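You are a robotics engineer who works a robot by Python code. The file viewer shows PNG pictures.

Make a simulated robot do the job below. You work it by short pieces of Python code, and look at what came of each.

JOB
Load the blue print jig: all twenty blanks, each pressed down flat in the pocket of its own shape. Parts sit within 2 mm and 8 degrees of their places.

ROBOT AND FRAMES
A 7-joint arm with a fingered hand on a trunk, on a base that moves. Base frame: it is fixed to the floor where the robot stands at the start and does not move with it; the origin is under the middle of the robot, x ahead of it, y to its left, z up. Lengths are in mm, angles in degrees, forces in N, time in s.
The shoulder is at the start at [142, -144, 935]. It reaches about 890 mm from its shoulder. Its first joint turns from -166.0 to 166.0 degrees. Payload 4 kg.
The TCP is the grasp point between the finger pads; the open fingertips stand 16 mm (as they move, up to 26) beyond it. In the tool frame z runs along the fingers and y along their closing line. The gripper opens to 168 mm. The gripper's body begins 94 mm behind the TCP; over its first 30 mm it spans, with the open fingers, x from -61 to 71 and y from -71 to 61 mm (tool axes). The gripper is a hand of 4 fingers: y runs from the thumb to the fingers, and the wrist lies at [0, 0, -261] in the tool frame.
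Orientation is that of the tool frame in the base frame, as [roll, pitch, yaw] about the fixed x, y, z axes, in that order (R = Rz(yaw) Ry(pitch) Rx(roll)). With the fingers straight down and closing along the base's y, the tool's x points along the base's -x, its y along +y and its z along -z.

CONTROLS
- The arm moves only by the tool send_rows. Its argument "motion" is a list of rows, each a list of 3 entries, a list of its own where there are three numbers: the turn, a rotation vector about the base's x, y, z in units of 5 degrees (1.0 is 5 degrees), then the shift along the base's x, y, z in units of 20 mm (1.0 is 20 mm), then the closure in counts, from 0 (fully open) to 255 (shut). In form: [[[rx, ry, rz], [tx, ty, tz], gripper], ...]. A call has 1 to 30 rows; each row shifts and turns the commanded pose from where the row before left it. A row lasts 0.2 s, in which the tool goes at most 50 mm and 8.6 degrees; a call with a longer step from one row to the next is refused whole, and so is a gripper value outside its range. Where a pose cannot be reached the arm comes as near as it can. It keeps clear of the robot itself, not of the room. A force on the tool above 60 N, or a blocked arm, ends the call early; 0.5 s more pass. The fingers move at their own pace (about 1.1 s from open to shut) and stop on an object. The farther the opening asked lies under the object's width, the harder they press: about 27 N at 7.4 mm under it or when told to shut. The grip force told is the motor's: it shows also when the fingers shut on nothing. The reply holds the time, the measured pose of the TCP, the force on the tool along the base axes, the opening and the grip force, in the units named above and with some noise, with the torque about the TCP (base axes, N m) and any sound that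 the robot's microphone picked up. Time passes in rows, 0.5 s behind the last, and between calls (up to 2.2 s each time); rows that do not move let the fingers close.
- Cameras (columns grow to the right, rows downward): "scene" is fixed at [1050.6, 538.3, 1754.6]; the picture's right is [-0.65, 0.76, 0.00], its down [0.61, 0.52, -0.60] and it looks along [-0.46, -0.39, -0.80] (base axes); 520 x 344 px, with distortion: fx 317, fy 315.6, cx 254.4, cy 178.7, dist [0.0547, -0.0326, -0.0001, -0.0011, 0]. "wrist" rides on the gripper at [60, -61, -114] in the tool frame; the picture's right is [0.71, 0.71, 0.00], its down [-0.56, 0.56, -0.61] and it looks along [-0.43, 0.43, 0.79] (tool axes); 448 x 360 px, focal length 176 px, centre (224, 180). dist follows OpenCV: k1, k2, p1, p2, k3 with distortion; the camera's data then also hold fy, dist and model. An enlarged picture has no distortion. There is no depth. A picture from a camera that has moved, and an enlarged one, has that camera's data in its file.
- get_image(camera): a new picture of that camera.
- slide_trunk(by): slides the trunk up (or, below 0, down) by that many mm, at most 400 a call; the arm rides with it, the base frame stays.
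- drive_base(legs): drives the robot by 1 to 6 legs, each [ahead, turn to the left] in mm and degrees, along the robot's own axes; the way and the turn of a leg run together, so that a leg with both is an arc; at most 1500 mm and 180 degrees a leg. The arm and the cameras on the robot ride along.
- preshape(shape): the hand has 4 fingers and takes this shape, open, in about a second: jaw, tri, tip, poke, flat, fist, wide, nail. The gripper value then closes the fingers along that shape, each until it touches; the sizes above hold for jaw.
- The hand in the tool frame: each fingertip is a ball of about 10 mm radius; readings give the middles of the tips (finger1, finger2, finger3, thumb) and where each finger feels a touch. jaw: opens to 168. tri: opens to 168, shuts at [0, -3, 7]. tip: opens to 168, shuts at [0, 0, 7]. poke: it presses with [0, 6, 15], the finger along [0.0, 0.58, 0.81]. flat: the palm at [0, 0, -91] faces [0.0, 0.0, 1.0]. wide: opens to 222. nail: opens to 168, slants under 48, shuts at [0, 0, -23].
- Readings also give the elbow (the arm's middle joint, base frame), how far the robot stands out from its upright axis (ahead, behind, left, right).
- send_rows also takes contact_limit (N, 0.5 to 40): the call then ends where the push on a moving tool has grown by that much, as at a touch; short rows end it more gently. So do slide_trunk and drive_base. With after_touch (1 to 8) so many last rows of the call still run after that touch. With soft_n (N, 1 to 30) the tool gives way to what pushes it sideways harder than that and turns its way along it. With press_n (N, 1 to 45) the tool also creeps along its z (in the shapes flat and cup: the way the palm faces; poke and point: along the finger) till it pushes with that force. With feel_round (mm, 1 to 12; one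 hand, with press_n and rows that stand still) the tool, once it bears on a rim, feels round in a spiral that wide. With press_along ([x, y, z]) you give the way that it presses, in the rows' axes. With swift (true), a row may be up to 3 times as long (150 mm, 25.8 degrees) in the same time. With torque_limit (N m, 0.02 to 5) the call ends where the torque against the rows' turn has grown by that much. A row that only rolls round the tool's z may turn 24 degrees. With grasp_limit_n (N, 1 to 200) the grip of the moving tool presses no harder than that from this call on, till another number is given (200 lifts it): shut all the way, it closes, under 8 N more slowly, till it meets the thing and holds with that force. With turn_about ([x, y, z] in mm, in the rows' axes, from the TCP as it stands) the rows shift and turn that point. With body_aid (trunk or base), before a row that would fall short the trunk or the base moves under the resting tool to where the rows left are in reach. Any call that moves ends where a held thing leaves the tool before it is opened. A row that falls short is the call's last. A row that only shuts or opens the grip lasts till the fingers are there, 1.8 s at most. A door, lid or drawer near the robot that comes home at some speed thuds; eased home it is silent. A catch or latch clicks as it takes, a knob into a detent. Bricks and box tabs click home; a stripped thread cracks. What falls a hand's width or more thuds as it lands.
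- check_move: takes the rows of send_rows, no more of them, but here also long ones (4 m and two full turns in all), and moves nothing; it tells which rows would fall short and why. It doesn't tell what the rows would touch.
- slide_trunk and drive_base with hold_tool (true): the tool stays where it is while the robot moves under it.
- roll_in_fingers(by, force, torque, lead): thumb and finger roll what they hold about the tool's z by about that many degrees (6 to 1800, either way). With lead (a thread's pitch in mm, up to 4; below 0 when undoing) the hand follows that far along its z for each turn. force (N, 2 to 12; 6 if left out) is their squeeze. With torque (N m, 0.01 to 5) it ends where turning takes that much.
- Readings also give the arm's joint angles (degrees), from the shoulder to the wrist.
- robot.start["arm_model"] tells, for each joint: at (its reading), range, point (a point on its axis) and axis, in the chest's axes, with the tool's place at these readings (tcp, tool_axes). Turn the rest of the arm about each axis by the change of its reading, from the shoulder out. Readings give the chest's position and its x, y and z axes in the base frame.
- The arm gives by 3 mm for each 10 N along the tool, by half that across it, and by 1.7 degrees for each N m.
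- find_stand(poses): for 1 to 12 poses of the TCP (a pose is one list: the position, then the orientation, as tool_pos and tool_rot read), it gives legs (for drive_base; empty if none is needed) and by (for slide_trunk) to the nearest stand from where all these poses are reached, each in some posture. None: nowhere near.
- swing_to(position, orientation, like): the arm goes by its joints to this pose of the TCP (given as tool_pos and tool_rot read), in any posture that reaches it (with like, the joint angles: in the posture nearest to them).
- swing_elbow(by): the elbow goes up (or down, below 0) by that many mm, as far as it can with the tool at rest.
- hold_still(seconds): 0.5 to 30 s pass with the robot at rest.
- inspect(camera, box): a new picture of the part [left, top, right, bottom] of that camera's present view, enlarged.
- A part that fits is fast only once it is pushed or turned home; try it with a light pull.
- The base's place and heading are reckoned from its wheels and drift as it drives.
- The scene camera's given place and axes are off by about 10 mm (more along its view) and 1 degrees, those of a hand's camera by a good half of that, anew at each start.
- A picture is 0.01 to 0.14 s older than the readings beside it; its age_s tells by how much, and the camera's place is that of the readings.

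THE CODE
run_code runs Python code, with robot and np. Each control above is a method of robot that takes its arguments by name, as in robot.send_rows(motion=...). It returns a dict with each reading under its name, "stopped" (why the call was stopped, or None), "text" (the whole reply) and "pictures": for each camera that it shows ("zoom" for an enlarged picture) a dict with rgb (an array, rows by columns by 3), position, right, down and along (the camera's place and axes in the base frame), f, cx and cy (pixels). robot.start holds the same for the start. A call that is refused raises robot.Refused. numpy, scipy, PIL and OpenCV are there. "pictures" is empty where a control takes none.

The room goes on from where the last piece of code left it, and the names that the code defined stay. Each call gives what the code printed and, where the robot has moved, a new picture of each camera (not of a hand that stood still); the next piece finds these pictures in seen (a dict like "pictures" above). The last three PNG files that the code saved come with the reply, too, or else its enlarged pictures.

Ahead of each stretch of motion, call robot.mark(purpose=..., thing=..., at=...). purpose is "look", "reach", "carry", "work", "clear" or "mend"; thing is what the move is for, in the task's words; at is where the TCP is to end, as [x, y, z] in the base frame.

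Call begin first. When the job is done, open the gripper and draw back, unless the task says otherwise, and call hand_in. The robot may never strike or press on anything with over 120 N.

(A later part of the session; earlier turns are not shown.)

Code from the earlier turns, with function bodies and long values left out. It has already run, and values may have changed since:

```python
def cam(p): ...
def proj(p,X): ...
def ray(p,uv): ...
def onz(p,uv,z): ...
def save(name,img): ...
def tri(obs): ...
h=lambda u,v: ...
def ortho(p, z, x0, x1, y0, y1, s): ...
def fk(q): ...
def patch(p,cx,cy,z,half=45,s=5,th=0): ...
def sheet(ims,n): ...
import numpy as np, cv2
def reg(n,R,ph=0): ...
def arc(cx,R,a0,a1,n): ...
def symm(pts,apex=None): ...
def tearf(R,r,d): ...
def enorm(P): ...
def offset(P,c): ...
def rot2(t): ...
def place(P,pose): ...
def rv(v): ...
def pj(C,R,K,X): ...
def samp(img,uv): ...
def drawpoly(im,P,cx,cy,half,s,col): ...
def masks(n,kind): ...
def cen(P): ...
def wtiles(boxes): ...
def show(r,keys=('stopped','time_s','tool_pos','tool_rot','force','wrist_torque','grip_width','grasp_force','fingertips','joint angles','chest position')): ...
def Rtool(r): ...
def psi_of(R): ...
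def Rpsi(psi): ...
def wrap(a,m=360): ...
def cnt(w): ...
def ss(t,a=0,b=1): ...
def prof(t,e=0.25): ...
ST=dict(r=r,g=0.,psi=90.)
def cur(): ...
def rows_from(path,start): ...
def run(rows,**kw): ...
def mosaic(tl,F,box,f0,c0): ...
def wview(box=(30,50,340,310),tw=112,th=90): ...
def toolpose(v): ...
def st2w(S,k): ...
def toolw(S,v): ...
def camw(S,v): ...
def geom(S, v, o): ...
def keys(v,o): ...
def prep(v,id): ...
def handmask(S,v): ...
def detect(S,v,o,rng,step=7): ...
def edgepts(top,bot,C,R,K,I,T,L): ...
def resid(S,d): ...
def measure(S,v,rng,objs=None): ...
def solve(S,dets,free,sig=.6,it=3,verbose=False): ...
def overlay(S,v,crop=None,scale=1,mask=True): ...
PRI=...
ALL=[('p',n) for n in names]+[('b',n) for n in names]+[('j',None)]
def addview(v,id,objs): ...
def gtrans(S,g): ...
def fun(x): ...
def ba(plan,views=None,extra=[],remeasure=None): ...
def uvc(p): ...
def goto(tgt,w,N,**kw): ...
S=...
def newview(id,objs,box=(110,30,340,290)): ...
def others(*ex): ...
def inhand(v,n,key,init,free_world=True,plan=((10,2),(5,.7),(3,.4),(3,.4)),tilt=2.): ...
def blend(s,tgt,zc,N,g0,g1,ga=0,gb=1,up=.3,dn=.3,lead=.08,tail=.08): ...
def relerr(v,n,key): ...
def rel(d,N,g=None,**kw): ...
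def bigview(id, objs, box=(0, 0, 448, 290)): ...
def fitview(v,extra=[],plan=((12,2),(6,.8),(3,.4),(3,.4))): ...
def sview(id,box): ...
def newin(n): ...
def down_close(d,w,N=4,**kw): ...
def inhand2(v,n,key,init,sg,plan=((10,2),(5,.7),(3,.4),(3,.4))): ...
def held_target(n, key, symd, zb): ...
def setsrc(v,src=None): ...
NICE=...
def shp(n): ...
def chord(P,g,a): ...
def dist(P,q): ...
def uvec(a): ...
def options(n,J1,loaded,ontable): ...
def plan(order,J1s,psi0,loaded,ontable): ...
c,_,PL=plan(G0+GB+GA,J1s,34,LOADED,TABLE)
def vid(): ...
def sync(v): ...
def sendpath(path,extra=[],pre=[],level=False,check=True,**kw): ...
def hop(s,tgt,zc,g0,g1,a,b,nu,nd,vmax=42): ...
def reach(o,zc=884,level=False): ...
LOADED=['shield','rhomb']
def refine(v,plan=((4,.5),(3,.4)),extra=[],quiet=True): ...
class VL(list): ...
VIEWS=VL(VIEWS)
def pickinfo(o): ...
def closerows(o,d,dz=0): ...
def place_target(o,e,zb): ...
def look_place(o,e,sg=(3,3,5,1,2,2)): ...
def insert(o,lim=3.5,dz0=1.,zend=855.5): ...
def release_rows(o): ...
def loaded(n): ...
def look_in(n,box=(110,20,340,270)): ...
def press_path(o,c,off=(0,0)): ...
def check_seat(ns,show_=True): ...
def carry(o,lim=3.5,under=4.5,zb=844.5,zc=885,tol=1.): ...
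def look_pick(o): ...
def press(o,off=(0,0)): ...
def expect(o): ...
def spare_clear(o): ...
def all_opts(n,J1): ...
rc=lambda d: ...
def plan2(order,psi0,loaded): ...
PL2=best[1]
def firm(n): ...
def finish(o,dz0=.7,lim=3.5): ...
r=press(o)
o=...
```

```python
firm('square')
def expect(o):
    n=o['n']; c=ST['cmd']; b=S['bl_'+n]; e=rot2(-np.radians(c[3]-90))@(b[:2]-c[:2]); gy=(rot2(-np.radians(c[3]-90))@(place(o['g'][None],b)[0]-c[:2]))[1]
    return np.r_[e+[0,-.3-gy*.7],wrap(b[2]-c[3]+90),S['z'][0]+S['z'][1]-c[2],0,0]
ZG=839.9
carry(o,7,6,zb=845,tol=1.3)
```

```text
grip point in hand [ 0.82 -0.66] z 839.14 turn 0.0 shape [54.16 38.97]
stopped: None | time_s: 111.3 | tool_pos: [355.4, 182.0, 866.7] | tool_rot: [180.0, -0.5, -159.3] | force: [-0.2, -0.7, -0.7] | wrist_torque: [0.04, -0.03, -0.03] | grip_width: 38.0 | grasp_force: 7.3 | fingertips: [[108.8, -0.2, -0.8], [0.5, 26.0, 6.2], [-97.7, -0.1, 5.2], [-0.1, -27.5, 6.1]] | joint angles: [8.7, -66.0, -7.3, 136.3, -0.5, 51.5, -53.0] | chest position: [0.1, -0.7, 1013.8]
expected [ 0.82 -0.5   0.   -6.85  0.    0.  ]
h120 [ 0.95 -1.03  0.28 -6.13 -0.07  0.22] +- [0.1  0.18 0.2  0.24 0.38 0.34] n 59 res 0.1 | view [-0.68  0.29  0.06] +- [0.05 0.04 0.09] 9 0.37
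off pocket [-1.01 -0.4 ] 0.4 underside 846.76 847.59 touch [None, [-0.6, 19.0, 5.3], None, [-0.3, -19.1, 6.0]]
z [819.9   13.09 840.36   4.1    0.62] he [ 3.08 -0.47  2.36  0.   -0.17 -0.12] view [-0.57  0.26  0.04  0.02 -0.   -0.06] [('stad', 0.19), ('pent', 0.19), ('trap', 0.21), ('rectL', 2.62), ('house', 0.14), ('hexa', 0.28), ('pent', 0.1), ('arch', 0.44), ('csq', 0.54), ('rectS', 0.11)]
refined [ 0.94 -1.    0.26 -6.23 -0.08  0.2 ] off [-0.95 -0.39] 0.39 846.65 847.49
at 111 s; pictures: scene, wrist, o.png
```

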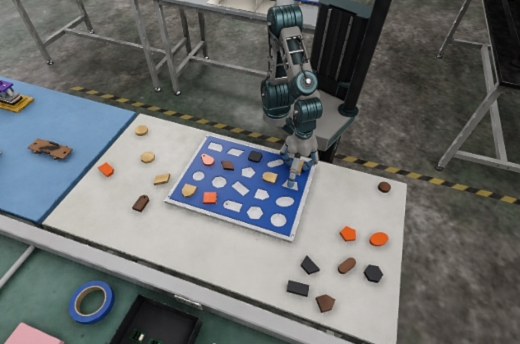

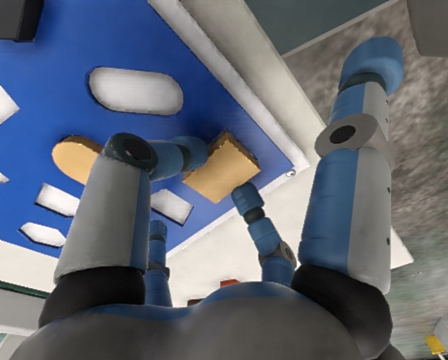

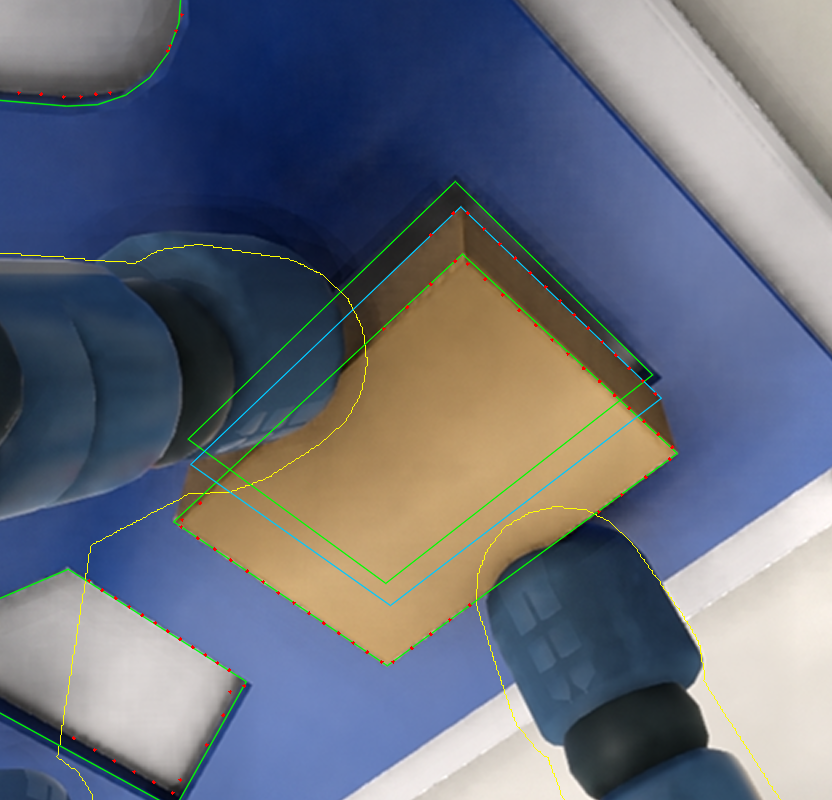

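```python
def finish(o,dz0=.8,lim=3.5):
    insert(o,lim=lim,dz0=dz0); n=o['n']; off=np.linalg.norm(o['pi'][:2]-S['pk_'+n][:2]); zj=S['z'][2]
    if 'left the tool' in str(ST['r']['stopped']) or o['zi'].max()>zj-.7 or off>1.25 or ST['cmd'][2]>859.6: print('NOT IN, look first'); return False
    r=press(o); ok=r['stopped'] is None and r['tool_pos'][2]<868.9 and r['force'][2]>2.5; print('pressed',ok); return ok
def nxt(k,**kw):
    global o
    n=o['n']; o=PL2[k]; v=reach(o,**kw); check_seat([n]); firm(n); print('spare',spare_clear(o))
if finish(o): nxt(2)
```

```text
correction [0.95 0.39] -0.39
stopped: stopped in row 8: the force on the tool changed by as much as was asked; the commanded pose now lies on the row's line, as far along as the tool got | time_s: 113.5 | tool_pos: [356.8, 183.1, 858.0] | tool_rot: [-180.0, -0.5, -159.6] | force: [-0.7, 0.4, 0.7] | wrist_torque: [-0.03, -0.02, -0.01] | grip_width: 38.0 | grasp_force: 6.6 | fingertips: [[108.8, -0.2, -0.8], [0.5, 26.0, 6.2], [-97.7, -0.1, 5.2], [-0.1, -27.5, 6.1]] | joint angles: [8.4, -65.6, -5.9, 136.8, -0.4, 49.5, -52.8] | chest position: [0.0, -0.8, 1013.8]
[None, [0.4, 18.8, 6.3], None, [-0.3, -20.8, 7.1]]
h121 [ 0.82 -1.11  0.55 -6.    0.4  -2.8 ] +- [0.1  0.17 0.21 0.22 0.41 0.37] n 59 res 0.13 | view [-0.42  0.29  0.04] +- [0.06 0.05 0.15] 3 0.14
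TCP z 858.09 off pocket [1.14 0.97] 0.26 underside 837.83 840.19
NOT IN, look first
at 113 s; pictures: scene, wrist, o.png
```

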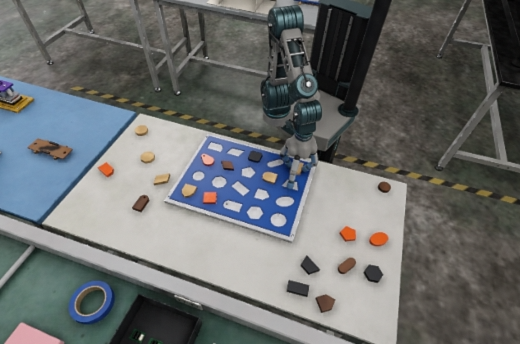

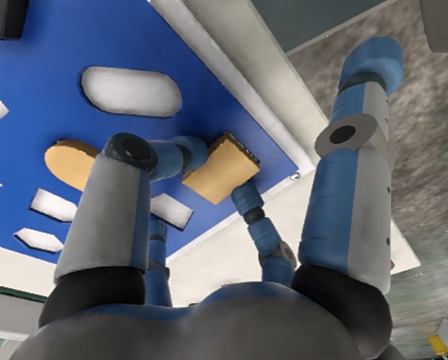

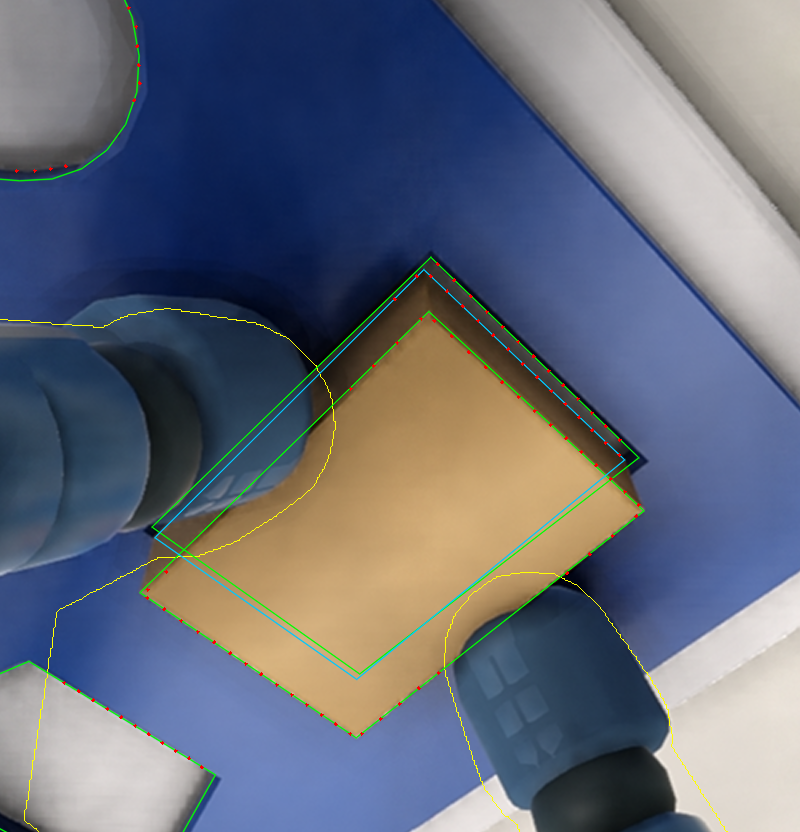

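```python
def nudge_release(o,f=.75):
    n=o['n']; c=ST['cmd'].copy(); d=(S['pk_'+n][:2]-o['pi'][:2])*f; g=ST['g']; g1=cnt(o['w']+6); q=c[:2]+d
    path=[[*(c[:2]+d*.7),c[2]+.2,c[3],g],[*q,c[2]+.2,c[3],g],[*q,c[2]+.2,c[3],g1],[*q,c[2]+5,c[3],g1],[*q,869.5,c[3],g1],[*q,872,c[3],g1]]
    r=sendpath(np.array(path),grasp_limit_n=200)
    newin(n); S['in_'+n][2]+=o['sy']; PRI['in_'+n][0][2]+=o['sy']; ALL.remove(('p',n)); ALL.append(('i',n)); LOADED.append(n)
    v=newview(vid(),ALL,(0,20,448,280)); fitview(v,['in_'+n]); sync(v); e=S['in_'+n]-PRI['in_'+n][0]; print('seat',e); save('o.png',overlay(S,v,(620,320,1140,820),1.6)); return e
def press_only(o,off=(0,0)):
    n=o['n']; c=ST['cmd'].copy(); q=place(np.array([cen(shp(n))+off]),S['pk_'+n]+[0,0,o['sy']])[0]; g=cnt(7)
    robot.mark(purpose='work',thing=NICE[n],at=[float(q[0]),float(q[1]),866])
    path=[[*c,g],[*(c[:2]+q)/2,870.4,c[3],g],[*q,868.2,c[3],g],[*q,866,c[3],g],[*q,864.4,c[3],g]]
    r=sendpath(np.array(path)); print(r.get('touch')); return r['stopped'] is None and r['tool_pos'][2]<868.9 and r['force'][2]>2.5
e=nudge_release(o)
```

```text
stopped: None | time_s: 115.5 | tool_pos: [355.7, 184.5, 871.8] | tool_rot: [179.9, -0.5, -159.6] | force: [0.3, 0.2, 0.6] | wrist_torque: [-0.01, -0.01, -0.02] | grip_width: 43.7 | grasp_force: 0.1 | fingertips: [[122.1, 0.4, -10.9], [-0.4, 31.2, 7.4], [-121.5, 0.4, -11.2], [0.1, -31.0, 6.7]] | joint angles: [8.5, -65.7, -7.7, 135.5, -0.5, 52.7, -52.7] | chest position: [0.1, -0.7, 1013.8]
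view 122 [ 0.49 -0.53 -0.37 -0.01 -0.05  0.04] +- [0.05 0.04 0.1 ] objs 10 res 0.24
seat [-0.55 -0.12  0.15 -0.23 -0.08  0.39]
at 116 s; pictures: scene, wrist, o.png
```

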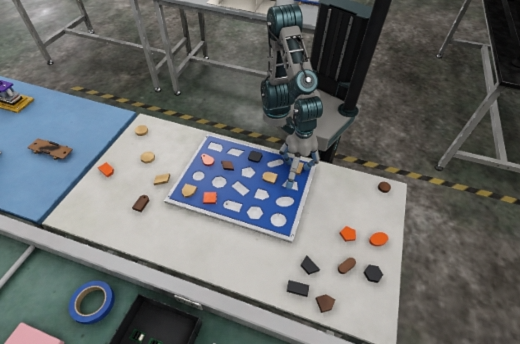

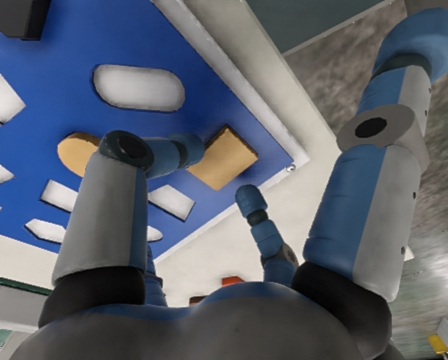

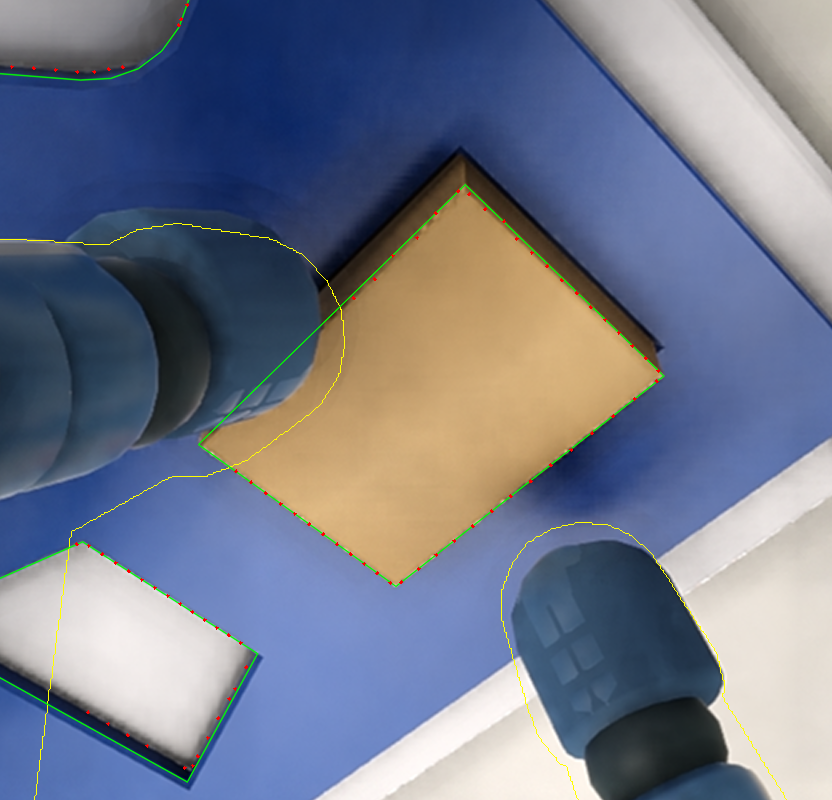

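```python
if press_only(o): nxt(2)
```

```text
stopped: None | time_s: 118.2 | tool_pos: [356.6, 180.7, 867.2] | tool_rot: [-179.9, -0.5, -159.8] | force: [0.5, -1.6, 9.4] | wrist_torque: [-0.05, -0.07, -0.01] | grip_width: 7.7 | grasp_force: 0.1 | fingertips: [[124.4, -0.5, -13.3], [0.0, 13.4, 5.8], [-124.7, -0.2, -13.0], [-1.0, -12.1, 5.3]] | joint angles: [8.8, -65.7, -7.5, 136.3, -0.3, 51.5, -53.0] | chest position: [0.4, 0.3, 1013.6]
[None, [-2.8, 13.0, 16.6], None, [-2.5, -12.9, 17.5]]
stopped: None | time_s: 121.4 | tool_pos: [468.6, 471.5, 839.7] | tool_rot: [-179.8, -0.6, -168.2] | force: [0.6, 0.4, 0.4] | wrist_torque: [0.02, -0.02, 0.0] | grip_width: 58.2 | grasp_force: 0.1 | fingertips: [[124.4, -0.5, -13.3], [0.2, 39.0, 7.1], [-124.7, -0.2, -13.0], [-0.4, -38.8, 6.8]] | joint angles: [-23.3, -34.3, 42.8, 70.9, -0.6, 66.7, -43.6] | chest position: [0.8, 0.7, 1013.4]
view 123 [-0.63  0.32  0.42  0.01  0.11 -0.03] +- [0.04 0.06 0.08] objs 6 res 0.36
z [819.86  13.14 840.34   4.1    0.65] he [ 3.08 -0.45  2.36 -0.   -0.17 -0.14] view [-0.55  0.26  0.42  0.01  0.1  -0.03] [('stad', 0.21), ('pent', 0.28), ('trap', 0.22), ('rectL', 0.26), ('oval', 0.27), ('hexa', 0.29)]
grip point in hand [-0.77  0.94] z 839.49 turn 0.08 shape [27.91]
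touch None
rectS seat [ 0.12 -0.56 -0.23  0.06  0.16  0.43] +- [1.36 0.75 0.65 1.73 1.29 1.17]
spare (40.1, 'csq')
at 121 s; pictures: scene, wrist, o.png, seat.png
```

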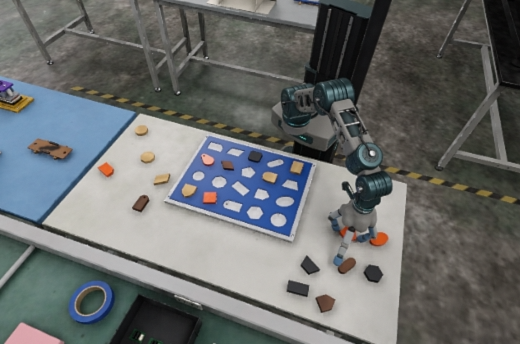

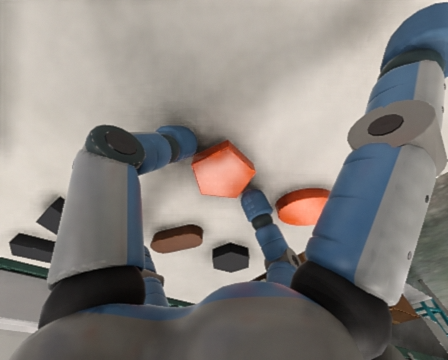

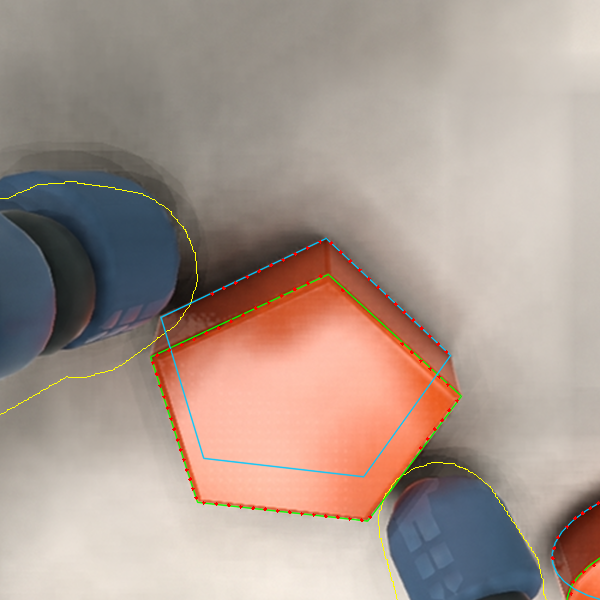

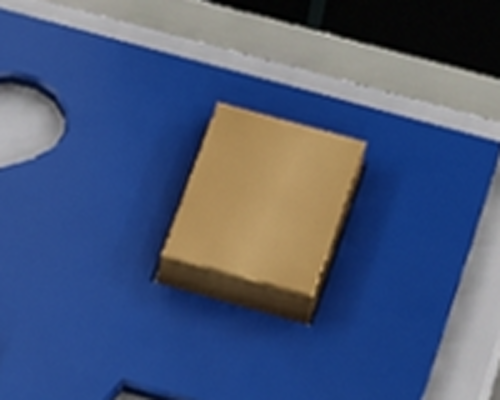

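```python
carry(o,6,6,zb=845,tol=1.0)
```

```text
grip point in hand [-0.77  0.94] z 839.49 turn 0.08 shape [27.91]
stopped: None | time_s: 126.1 | tool_pos: [487.5, 54.0, 866.6] | tool_rot: [-179.8, -0.4, 164.7] | force: [0.8, 0.3, -0.2] | wrist_torque: [-0.02, -0.01, -0.01] | grip_width: 43.8 | grasp_force: 5.8 | fingertips: [[97.8, -0.8, 5.0], [-0.5, 32.0, 6.1], [-97.0, 0.6, 5.6], [0.5, -31.3, 6.6]] | joint angles: [21.1, -43.5, 2.8, 125.1, -0.1, 52.5, -52.2] | chest position: [0.9, 0.5, 1013.3]
expected [ 1.   -0.3   0.08 -6.9   0.    0.  ]
h125 [ 2.71 -0.11  0.21 -6.78  0.37 -0.44] +- [0.11 0.11 0.29 0.19 0.48 0.39] n 69 res 0.22 | view [ 0.06 -1.14 -0.27] +- [0.02 0.02 0.03] 20 0.4
off pocket [-0.66 -0.45] 0.29 underside 846.48 846.61 touch [None, [-1.9, 24.3, 6.2], None, [-2.0, -23.8, 6.4]]
z [819.84  13.15 840.25   4.07   0.67] he [ 3.05 -0.47  2.41 -0.01 -0.17 -0.13] view [ 0.03 -1.06 -0.25 -0.07  0.02  0.04] [('chamf', 0.3), ('para', 0.14), ('stad', 0.5), ('pent', 0.13), ('trap', 0.17), ('circS', 0.31), ('rectL', 0.2), ('house', 0.07), ('tag', 0.23), ('hexa', 0.32), ('stad', 0.24), ('tag', 0.39), ('hexa', 0.1), (None, 0.3), ('shield', 0.1), ('rhomb', 0.52), ('tear', 1.51), ('arch', 0.69), ('csq', 0.14), ('rectS', 0.07), ('pent', 0.2)]
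refined [ 2.72 -0.16  0.22 -6.79  0.36 -0.44] off [-0.7  -0.46] 0.29 846.49 846.61
at 126 s; pictures: scene, wrist, o.png
```

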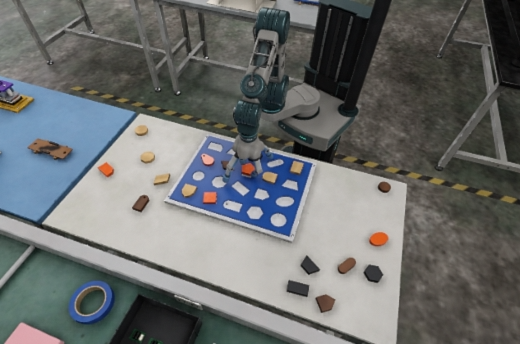

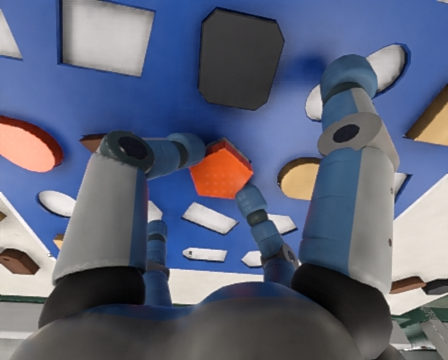

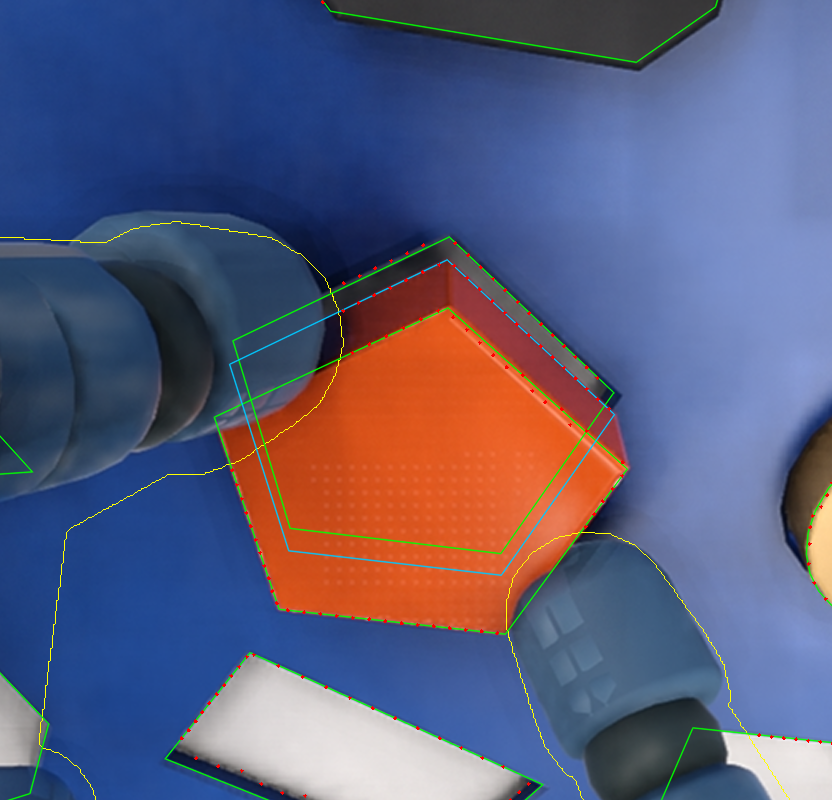

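```python
for u in VIEWS:
    if u['id']=='113': u['objs']=[x for x in u['objs'] if x!=('i','csq')]; u['det']=[d for d in u['det'] if d['o']!=('i','csq')]
def insert(o,lim=3.5,dz0=1.,zend=855.5,dd=None):
    n=o['n']; v=o['vh']; key=o['key']; sync(v); c=ST['cmd'].copy()
    p,zb=relerr(v,n,key); pk=S['pk_'+n]; d=pk[:2]-p[:2]; dth=0 if n[:4]=='circ' else wrap(pk[2]+o['sy']-p[2]); g=ST['g']
    L=np.linalg.norm(d); d=d*max(L-.35,L*.5)/L
    if dd is not None: d=np.array(dd,float)
    print('correction',d,round(dth,2))
    robot.mark(purpose='carry',thing=NICE[n],at=[float(pk[0]),float(pk[1]),858.5])
    path=[[*(c[:2]+d*f),c[2]-dz0*k,c[3]+dth*f,g] for k,f in ((1,.75),(2,1))]
    z0=path[-1][2]; k=int(np.ceil((z0-zend)/1.6))
    path+=[[*path[-1][:2],z,path[-1][3],g] for z in np.linspace(z0,zend,k+1)[1:]]
    r=sendpath(np.array(path),contact_limit=lim); print(r.get('touch'))
    u=newview(vid(),ALL,(0,20,448,280)); k2='h'+u['id']; inhand2(u,n,k2,S[key],[2,2,3,.7,2,2]); sync(u); o['vi']=u
    p,zb=relerr(u,n,k2); print('TCP z',ST['cmd'][2].round(2),'moved',ST['cmd'][:2]-c[:2],'off pocket',p[:2]-pk[:2],wrap(p[2]-pk[2]-o['sy']).round(2),'underside',zb.min().round(2),zb.max().round(2))
    save('o.png',overlay(S,u,(620,320,1140,820),1.4)); o['pi']=p; o['zi']=zb
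def finish(o,dz0=.8,lim=3.5,dd=None):
    insert(o,lim=lim,dz0=dz0,dd=dd); n=o['n']; off=np.linalg.norm(o['pi'][:2]-S['pk_'+n][:2]); zj=S['z'][2]
    if 'left the tool' in str(ST['r']['stopped']) or o['zi'].max()>zj-.7 or off>1.25 or ST['cmd'][2]>859.6: print('NOT IN, look first'); return False
    r=press(o); ok=r['stopped'] is None and r['tool_pos'][2]<868.9 and r['force'][2]>2.5; print('pressed',ok); return ok
if finish(o,dd=(.1,.4)): nxt(3)
```

```text
correction [0.1 0.4] -0.29
stopped: stopped in row 8: the force on the tool changed by as much as was asked; the commanded pose now lies on the row's line, as far along as the tool got | time_s: 128.2 | tool_pos: [489.3, 53.7, 858.5] | tool_rot: [-179.8, -0.3, 164.2] | force: [-0.2, 0.0, 1.4] | wrist_torque: [0.03, 0.02, 0.03] | grip_width: 43.8 | grasp_force: 6.3 | fingertips: [[97.8, -0.8, 5.0], [-0.5, 32.0, 6.1], [-97.0, 0.6, 5.6], [0.3, -30.7, 5.8]] | joint angles: [20.9, -43.3, 3.9, 125.6, -0.1, 50.9, -51.7] | chest position: [0.8, 0.5, 1013.2]
[None, [-1.5, 25.1, 7.5], None, [-2.1, -24.0, 6.2]]
h126 [ 2.8  -0.16  0.02 -6.79  0.13 -0.9 ] +- [0.11 0.11 0.3  0.2  0.49 0.38] n 69 res 0.24 | view [-0.29 -0.09  0.61] +- [0.02 0.02 0.03] 18 0.28
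TCP z 858.45 moved [1.16 0.57] off pocket [ 0.64 -0.01] -0.42 underside 838.26 838.76
stopped: None | time_s: 132.3 | tool_pos: [490.7, 51.8, 866.0] | tool_rot: [-179.8, -0.2, 164.2] | force: [0.0, -0.6, 8.9] | wrist_torque: [-0.03, 0.02, -0.01] | grip_width: 7.8 | grasp_force: 0.1 | fingertips: [[123.6, -0.3, -12.8], [0.1, 12.7, 5.8], [-124.0, 0.6, -13.1], [-0.1, -11.7, 5.8]] | joint angles: [20.9, -42.9, 3.3, 124.4, 0.0, 52.6, -52.1] | chest position: [0.4, 0.5, 1013.4]
[None, [-1.5, 13.2, 17.2], None, [-1.4, -12.4, 16.7]]
pressed True
stopped: None | time_s: 137.0 | tool_pos: [420.9, 557.6, 839.8] | tool_rot: [-179.7, -0.3, 152.0] | force: [0.2, 0.7, 0.2] | wrist_torque: [-0.01, -0.01, -0.01] | grip_width: 51.3 | grasp_force: 0.1 | fingertips: [[123.6, -0.3, -12.8], [0.4, 36.1, 7.3], [-124.0, 0.6, -13.1], [-0.6, -36.6, 7.0]] | joint angles: [-38.7, -24.2, 50.5, 57.1, -1.0, 72.6, 1.8] | chest position: [0.9, 0.8, 1013.3]
view 127 [-1.33  0.56  0.15 -0.03  0.03 -0.01] +- [0.08 0.05 0.12] objs 3 res 0.28
z [819.82  13.17 840.24   4.06   0.68] he [ 3.11 -0.48  2.42 -0.01 -0.16 -0.15] view [-1.06  0.43  0.12 -0.02  0.02 -0.  ] [('stad', 0.22), ('oval', 0.35), ('hexa', 0.16)]
grip point in hand [ 0.18 -0.63] z 840.26 turn 0.12 shape [31.78 20.78]
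touch None
pent seat [ 0.97  0.1  -0.64  0.19  0.8   0.69] +- [1.11 1.   0.88 1.72 1.22 1.34]
spare (107.2, 'rectS')
at 137 s; pictures: scene, wrist, o.png, seat.png
```

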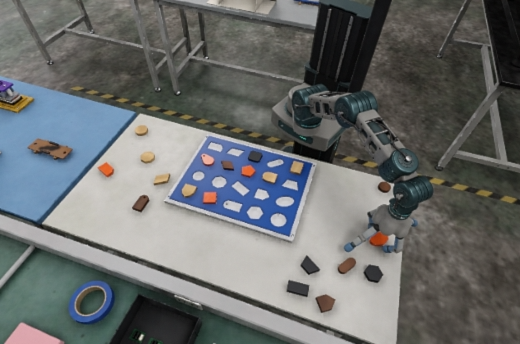

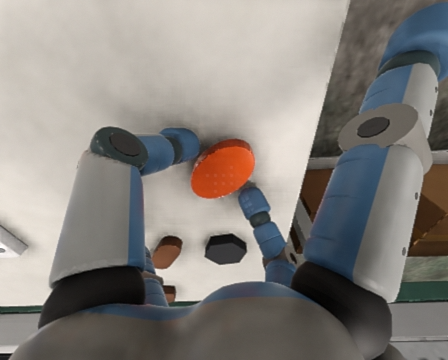

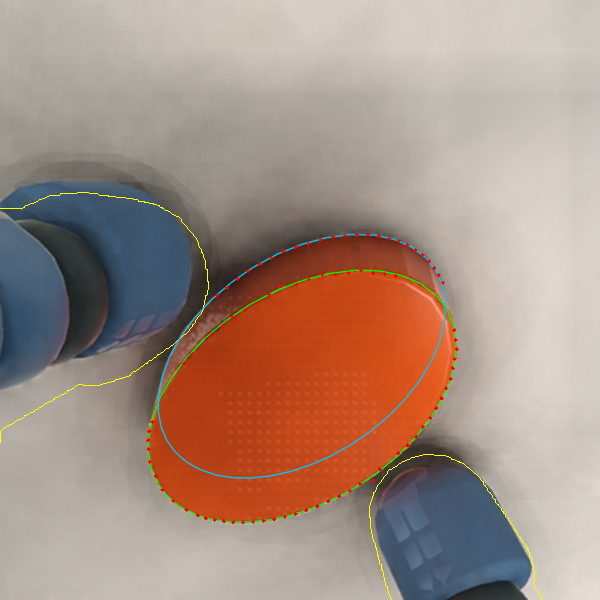

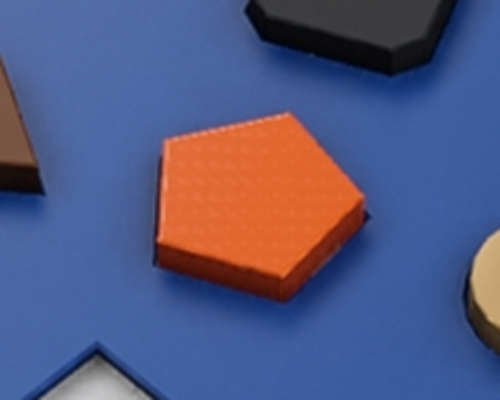

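```python
carry(o,7,6,zb=845,tol=1.0)
```

```text
grip point in hand [ 0.18 -0.63] z 840.26 turn 0.12 shape [31.78 20.78]
stopped: None | time_s: 141.4 | tool_pos: [506.3, 239.0, 864.1] | tool_rot: [-180.0, -0.2, 141.4] | force: [0.2, 0.2, -0.5] | wrist_torque: [-0.01, -0.05, 0.0] | grip_width: 40.2 | grasp_force: 6.9 | fingertips: [[97.8, -0.2, 5.2], [-0.4, 27.3, 6.5], [-96.6, -0.3, 5.2], [-0.5, -28.9, 6.4]] | joint angles: [-2.5, -36.8, 16.1, 108.2, -0.4, 55.7, -11.7] | chest position: [0.9, 0.7, 1013.8]
expected [ 0.18 -0.49  0.12 -7.27  0.    0.  ]
h129 [ 0.22 -1.39 -0.26 -7.09  1.   -0.78] +- [0.08 0.12 0.39 0.31 0.62 0.51] n 67 res 0.28 | view [1.01 0.08 0.55] +- [0.02 0.03 0.03] 13 0.37
off pocket [0.58 0.  ] 0.07 underside 843.63 844.54 touch [None, [0.8, 19.8, 5.8], None, [0.0, -21.8, 6.5]]
z [819.8   13.17 840.25   4.08   0.67] he [ 3.12 -0.43  2.4  -0.01 -0.16 -0.15] view [ 0.92  0.08  0.5   0.02 -0.11 -0.05] [('trap', 0.16), ('octa', 0.26), ('rectL', 0.19), ('oval', 0.53), ('hexa', 0.19), ('circL', 0.21), ('stad', 0.38), ('tag', 0.29), (None, 0.27), ('shield', 0.3), ('arch', 0.3), ('square', 0.09), ('pent', 0.17), ('oval', 0.29)]
refined [ 0.23 -1.32 -0.28 -7.09  0.94 -0.83] off [0.58 0.03] 0.06 843.56 844.48
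at 141 s; pictures: scene, wrist, o.png
```

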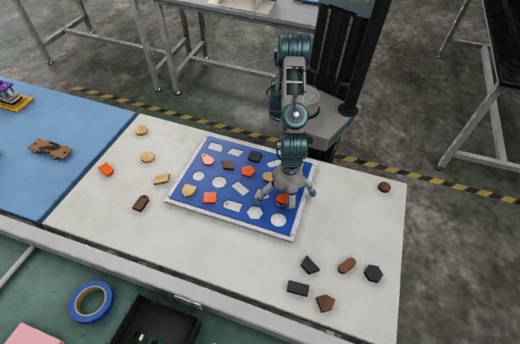

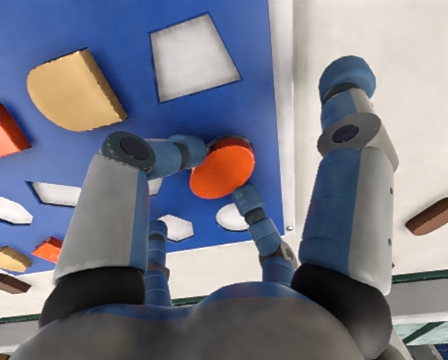

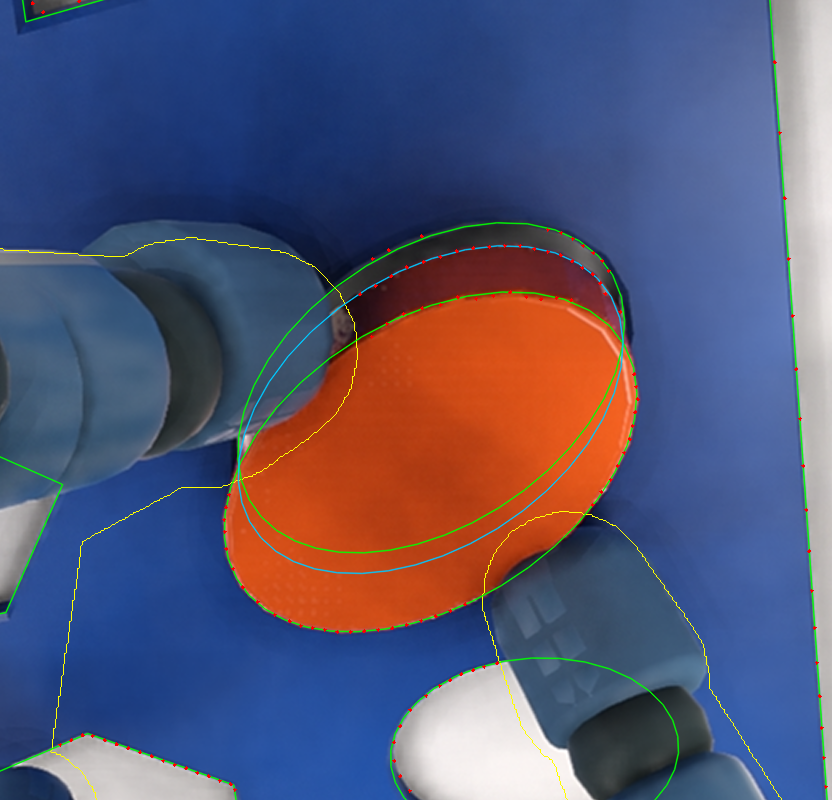

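```python
def J1now():
    r=ST['r']; c=np.array(r['chest position'])+np.array(r['chest axes'])[0]*60; Rz,tz=st2w(S,ST['stand']); return (Rz@c+tz)[:2]
def corr(o):
    p,_=relerr(o['vh'],o['n'],o['key']); d=S['pk_'+o['n']][:2]-p[:2]; u=p[:2]-J1now(); u/=np.linalg.norm(u); return d*.85-.35*u
if finish(o,dd=corr(o)): nxt(4)
```

```text
correction [-0.8  -0.19] -0.06
stopped: stopped in row 7: the force on the tool changed by as much as was asked; the commanded pose now lies on the row's line, as far along as the tool got | time_s: 143.4 | tool_pos: [504.7, 237.8, 861.0] | tool_rot: [180.0, -0.1, 140.8] | force: [-0.3, -0.1, 1.3] | wrist_torque: [-0.01, -0.04, 0.02] | grip_width: 40.3 | grasp_force: 7.0 | fingertips: [[97.8, -0.2, 5.2], [-0.4, 27.3, 6.5], [-96.6, -0.3, 5.2], [-0.5, -28.9, 6.4]] | joint angles: [-2.4, -37.0, 16.2, 109.0, -0.3, 54.9, -11.2] | chest position: [0.8, 0.6, 1013.8]
[None, [0.9, 19.9, 5.9], None, [0.0, -21.5, 5.9]]
h130 [ 0.07 -1.07 -0.37 -6.73  0.21 -0.78] +- [0.08 0.12 0.39 0.3  0.59 0.48] n 67 res 0.26 | view [ 0.64  0.58 -0.3 ] +- [0.02 0.02 0.03] 11 0.22
TCP z 860.05 moved [-2.1  -1.26] off pocket [-1.62 -1.09] -0.53 underside 839.85 840.45
NOT IN, look first
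at 143 s; pictures: scene, wrist, o.png
```

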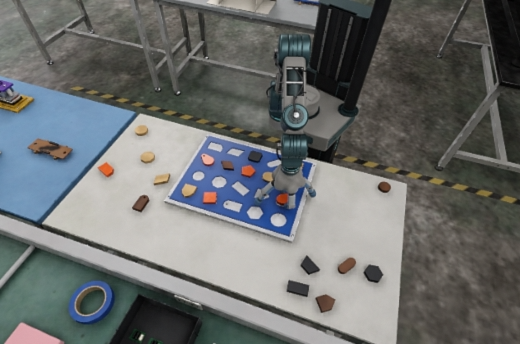

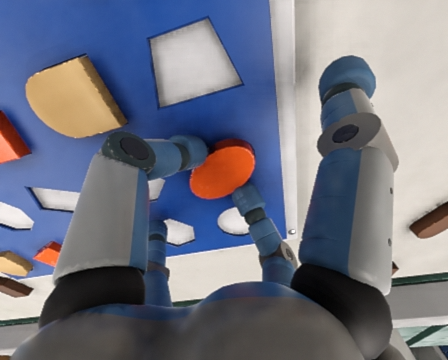

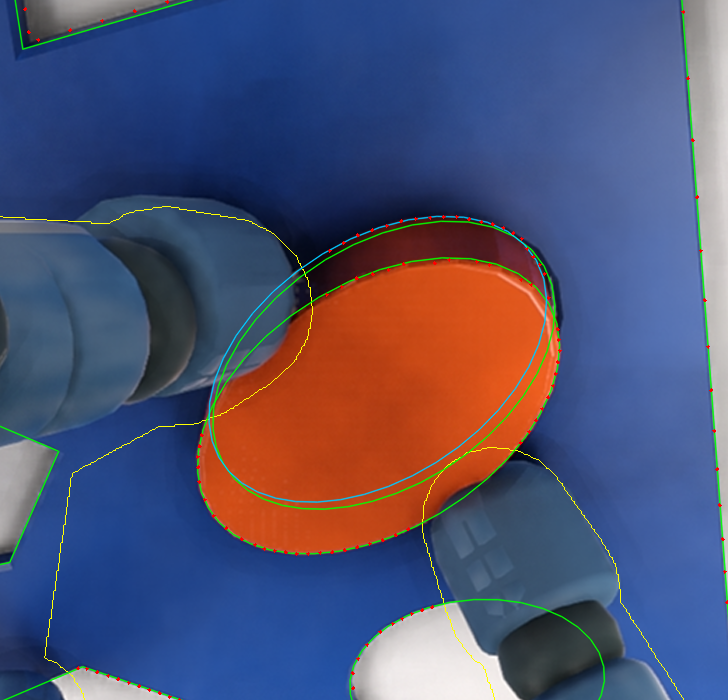

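```python
def retry(o,f=.9,lim=3.5):
    u=o['vi']; o['vh']=u; o['key']='h'+u['id']; n=o['n']
    p,_=relerr(u,n,o['key']); return finish(o,dz0=0,lim=lim,dd=(S['pk_'+n][:2]-p[:2])*f)
for oo in PL[:2]+PL2[:4]:
    for kk in ('vh','vi'):
        u=oo[kk]; t=toolw(S,u)[0]; print(oo['n'],kk,'true',t,'tool-true',u['tool']-t,'cam-true',u['tpc'][0]-t,'fk-true',(fk(u['q'])[0]+[.5,0,1014.5]-t)[:2])
ok=retry(o)
```

```text
tear vh true [551.29 -96.17 865.22] tool-true [ 0.11 -0.53  0.58] cam-true [0.25 0.23 0.57] fk-true [ 0.08 -0.9 ]
tear vi true [550.73 -97.49 858.31] tool-true [-0.63 -0.81  0.59] cam-true [-1.24 -0.36 -0.87] fk-true [ 0.04 -0.37]
arch vh true [458.94 133.19 864.82] tool-true [ 0.76 -1.79 -0.32] cam-true [ 0.14  0.47 -0.88] fk-true [-0.06 -1.38]
arch vi true [461.49 132.84 858.24] tool-true [-0.99 -0.14 -0.04] cam-true [-0.29  0.77 -0.69] fk-true [ 0.47 -0.79]
square vh true [667.95  31.05 864.18] tool-true [ 0.85 -1.45 -0.18] cam-true [-0.34  0.23 -1.16] fk-true [ 0.64 -0.49]
square vi true [669.91  31.39 857.92] tool-true [ 0.09 -0.79  0.38] cam-true [-0.48  0.22 -0.82] fk-true [ 0.81 -0.68]
rectS vh true [353.94 183.09 866.33] tool-true [ 1.46 -1.09  0.37] cam-true [-0.52  0.35 -0.34] fk-true [ 1.41 -0.66]
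rectS vi true [355.39 184.15 858.09] tool-true [ 1.41 -1.05 -0.09] cam-true [-0.57  0.48  0.  ] fk-true [1.71 0.18]
pent vh true [486.82  53.81 866.47] tool-true [0.68 0.19 0.13] cam-true [-0.81  1.98  0.43] fk-true [ 1.12 -0.77]
pent vi true [487.95  54.39 858.45] tool-true [ 1.35 -0.69  0.05] cam-true [-0.77  0.88 -1.28] fk-true [ 0.91 -0.52]
oval vh true [506.89 239.99 864.28] tool-true [-0.59 -0.99 -0.18] cam-true [-1.25  0.83 -0.81] fk-true [ 0.23 -0.92]
oval vi true [504.79 238.73 860.05] tool-true [-0.09 -0.93  0.95] cam-true [-1.18 -0.24 -0.34] fk-true [ 0.53 -1.1 ]
correction [1.46 0.98] 0.53
stopped: stopped in row 5: the force on the tool changed by as much as was asked; the commanded pose now lies on the row's line, as far along as the tool got | time_s: 145.2 | tool_pos: [507.0, 239.7, 858.2] | tool_rot: [-180.0, -0.2, 141.3] | force: [-0.2, 0.1, 0.5] | wrist_torque: [0.02, -0.01, -0.02] | grip_width: 40.0 | grasp_force: 6.8 | fingertips: [[97.8, -0.2, 5.2], [-0.4, 27.3, 6.5], [-96.6, -0.3, 5.2], [-0.5, -28.9, 6.4]] | joint angles: [-2.5, -36.8, 16.9, 108.5, -0.3, 54.6, -11.7] | chest position: [0.8, 0.6, 1013.7]
[None, [-0.7, 21.4, 8.7], None, [0.1, -21.8, 6.2]]
h131 [-0.51 -1.82  0.79 -5.96 -0.11  0.17] +- [0.15 0.18 0.49 0.4  0.67 0.51] n 50 res 0.32 | view [ 0.3  -0.15  0.15] +- [0.02 0.03 0.03] 11 0.2
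TCP z 857.94 moved [2.27 1.32] off pocket [-0.47  0.08] 1.13 underside 838.58 839.04
stopped: None | time_s: 149.0 | tool_pos: [504.8, 238.3, 863.9] | tool_rot: [-180.0, -0.2, 141.3] | force: [0.4, 1.0, 2.6] | wrist_torque: [0.02, 0.02, 0.01] | grip_width: 9.0 | grasp_force: 0.0 | fingertips: [[108.4, -0.9, 0.4], [0.3, 7.6, 3.4], [-106.7, 0.7, 0.0], [-0.2, -8.0, 3.3]] | joint angles: [-2.5, -36.8, 15.8, 108.5, -0.3, 55.7, -11.7] | chest position: [0.8, 0.6, 1013.8]
None
pressed True
at 149 s; pictures: scene, wrist, o.png
```

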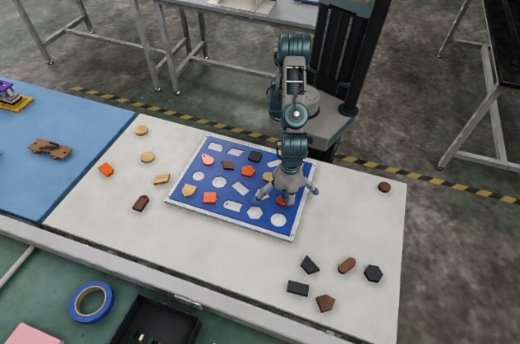

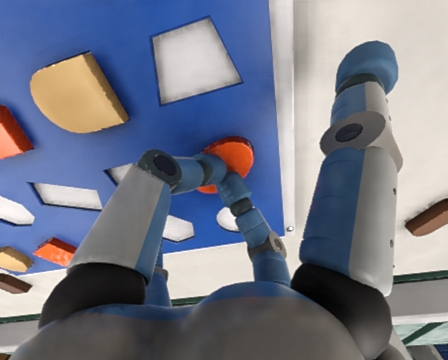

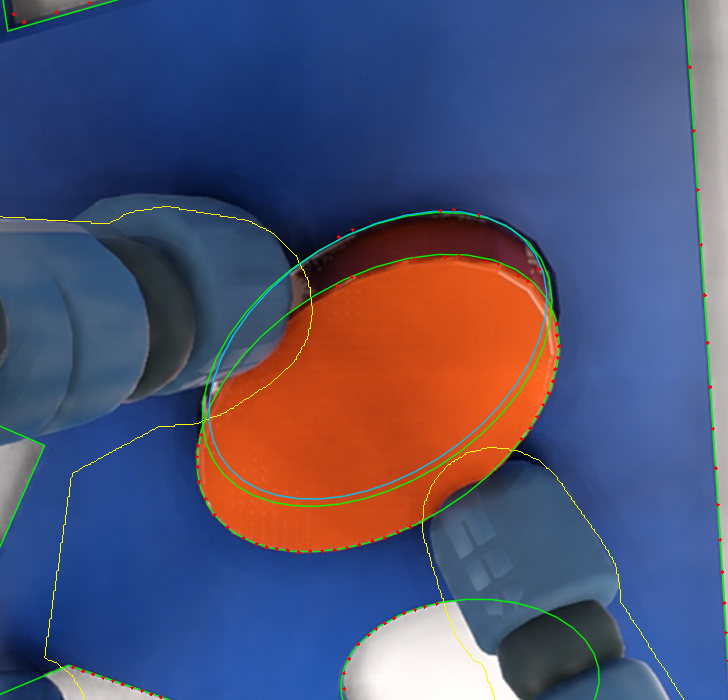

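```python
def press(o,off=(0,0)):
    n=o['n']; c=ST['cmd'].copy(); q=place(np.array([cen(shp(n))+off]),S['pk_'+n]+[0,0,o['sy']])[0]; g1=cnt(o['w']+6); g=cnt(7)
    robot.mark(purpose='work',thing=NICE[n],at=[float(q[0]),float(q[1]),866])
    path=[[c[0],c[1],c[2]+.5,c[3],g1],[c[0],c[1],c[2]+7,c[3],g1],[*(c[:2]+q)/2,872,c[3],g1],[*q,874,c[3],g1],[*q,874,c[3],g],[*q,872,c[3],g],[*q,869,c[3],g],[*q,866.3,c[3],g],[*q,864.6,c[3],g]]
    r=sendpath(np.array(path),grasp_limit_n=200); print(r.get('touch'))
    newin(n); S['in_'+n][2]+=o['sy']; PRI['in_'+n][0][2]+=o['sy']; ALL.remove(('p',n)); ALL.append(('i',n)); LOADED.append(n)
    return r
def corr(o):
    p,_=relerr(o['vh'],o['n'],o['key']); d=S['pk_'+o['n']][:2]-p[:2]; u=p[:2]-J1now(); u/=np.linalg.norm(u); a=d@u; t=d-a*u
    a=np.sign(a)*max(abs(a)-.6,0)
    return t*.9+a*u
ST['cmd'][2]=863.6
nxt(4)
```

```text
stopped: None | time_s: 152.9 | tool_pos: [207.2, 474.3, 841.4] | tool_rot: [180.0, -0.2, 135.0] | force: [0.3, 0.0, -0.6] | wrist_torque: [-0.03, 0.02, -0.01] | grip_width: 52.5 | grasp_force: 0.0 | fingertips: [[123.9, 0.5, -11.6], [-0.2, 36.4, 6.7], [-123.9, 0.0, -13.7], [0.1, -37.2, 7.3]] | joint angles: [-39.6, -47.1, 19.5, 108.6, -0.2, 51.8, 41.9] | chest position: [0.8, 0.7, 1013.8]
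view 132 [ 0.07  1.39  0.35 -0.04 -0.02 -0.  ] +- [0.11 0.04 0.14] objs 2 res 0.24
z [819.8   13.17 840.24   4.08   0.67] he [ 3.16 -0.42  2.42 -0.01 -0.16 -0.13] view [ 0.07  1.12  0.34 -0.04 -0.02 -0.  ] [('circS', 0.25), (None, 0.16)]
grip point in hand [0.54 0.  ] z 841.14 turn -0.11 shape [21.36]
touch None
oval seat [ 0.4  -0.09 -0.25  0.14  0.1   1.34] +- [1.12 0.65 1.52 1.78 1.39 1.49]
spare (47.7, 'rhomb')
at 153 s; pictures: scene, wrist, o.png, seat.png
```

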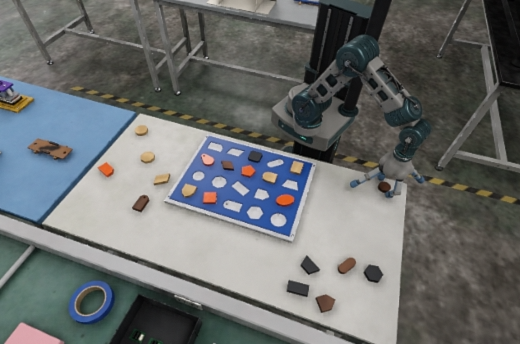

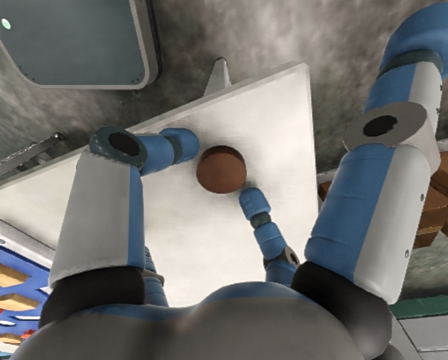

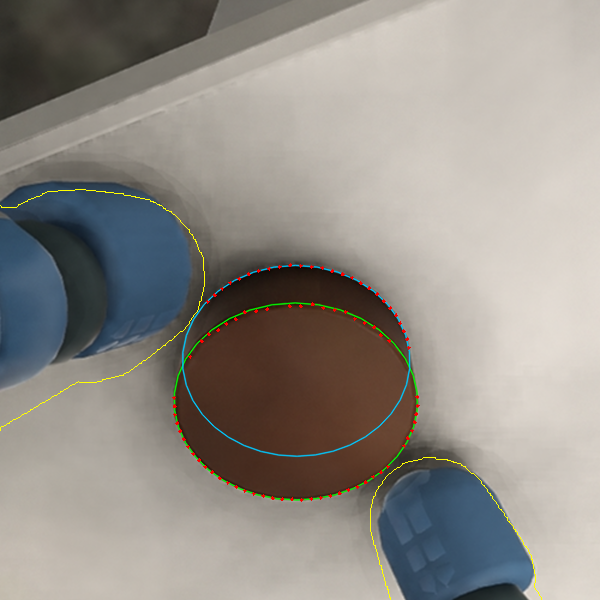

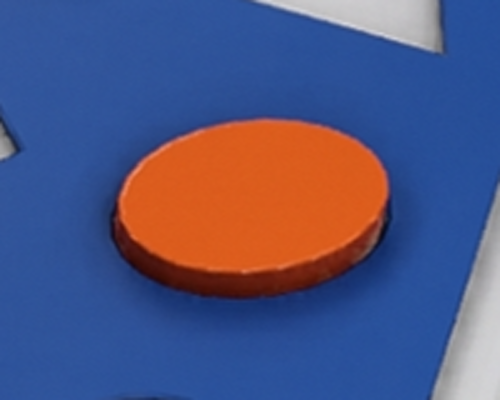

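```python
vleg=wview((0,0,340,190)); prep(vleg,o['vp']['id']); setsrc(vleg); save('a.png',vleg['rgb'])
carry(o,7,6,zb=845,tol=1.0)
```

```text
grip point in hand [0.54 0.  ] z 841.14 turn -0.11 shape [21.36]
stopped: None | time_s: 159.2 | tool_pos: [625.1, -76.6, 864.2] | tool_rot: [179.9, -0.4, 120.4] | force: [-0.9, 0.0, 0.3] | wrist_torque: [0.07, 0.02, 0.03] | grip_width: 39.7 | grasp_force: 7.0 | fingertips: [[98.5, 0.2, 4.3], [0.6, 28.5, 6.7], [-97.2, 0.3, 4.2], [0.1, -28.9, 5.3]] | joint angles: [22.5, -20.4, 25.5, 94.3, -0.5, 60.3, -31.8] | chest position: [0.9, 0.5, 1013.8]
expected [ 0.54 -0.3  44.89 -6.93  0.    0.  ]
h134 [ 0.7  -0.6  44.89 -6.45  0.33 -0.27] +- [0.12 0.15 0.01 0.26 0.54 0.54] n 54 res 0.17 | view [ 0.31  0.5  -0.34] +- [0.02 0.02 0.02] 11 0.27
off pocket [ 0.7  -0.68] 0.14 underside 844.51 844.82 touch [None, [-0.6, 21.5, 6.3], None, [0.2, -22.1, 5.9]]
z [819.78  13.17 840.22   4.07   0.67] he [ 3.19 -0.41  2.47 -0.   -0.16 -0.14] view [ 0.29  0.46 -0.35  0.03 -0.08 -0.01] [('chamf', 0.07), ('circS', 0.23), ('octa', 0.14), ('rectL', 0.21), ('tag', 0.07), ('para', 0.23), ('octa', 0.37), ('tag', 0.13), ('shield', 0.52), ('rhomb', 1.07), ('tear', 0.32), ('circS', 0.18)]
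refined [ 0.68 -0.57 44.89 -6.49  0.33 -0.27] off [ 0.72 -0.65] 0.13 844.46 844.76
at 159 s; pictures: scene, wrist, a.png, o.png
```

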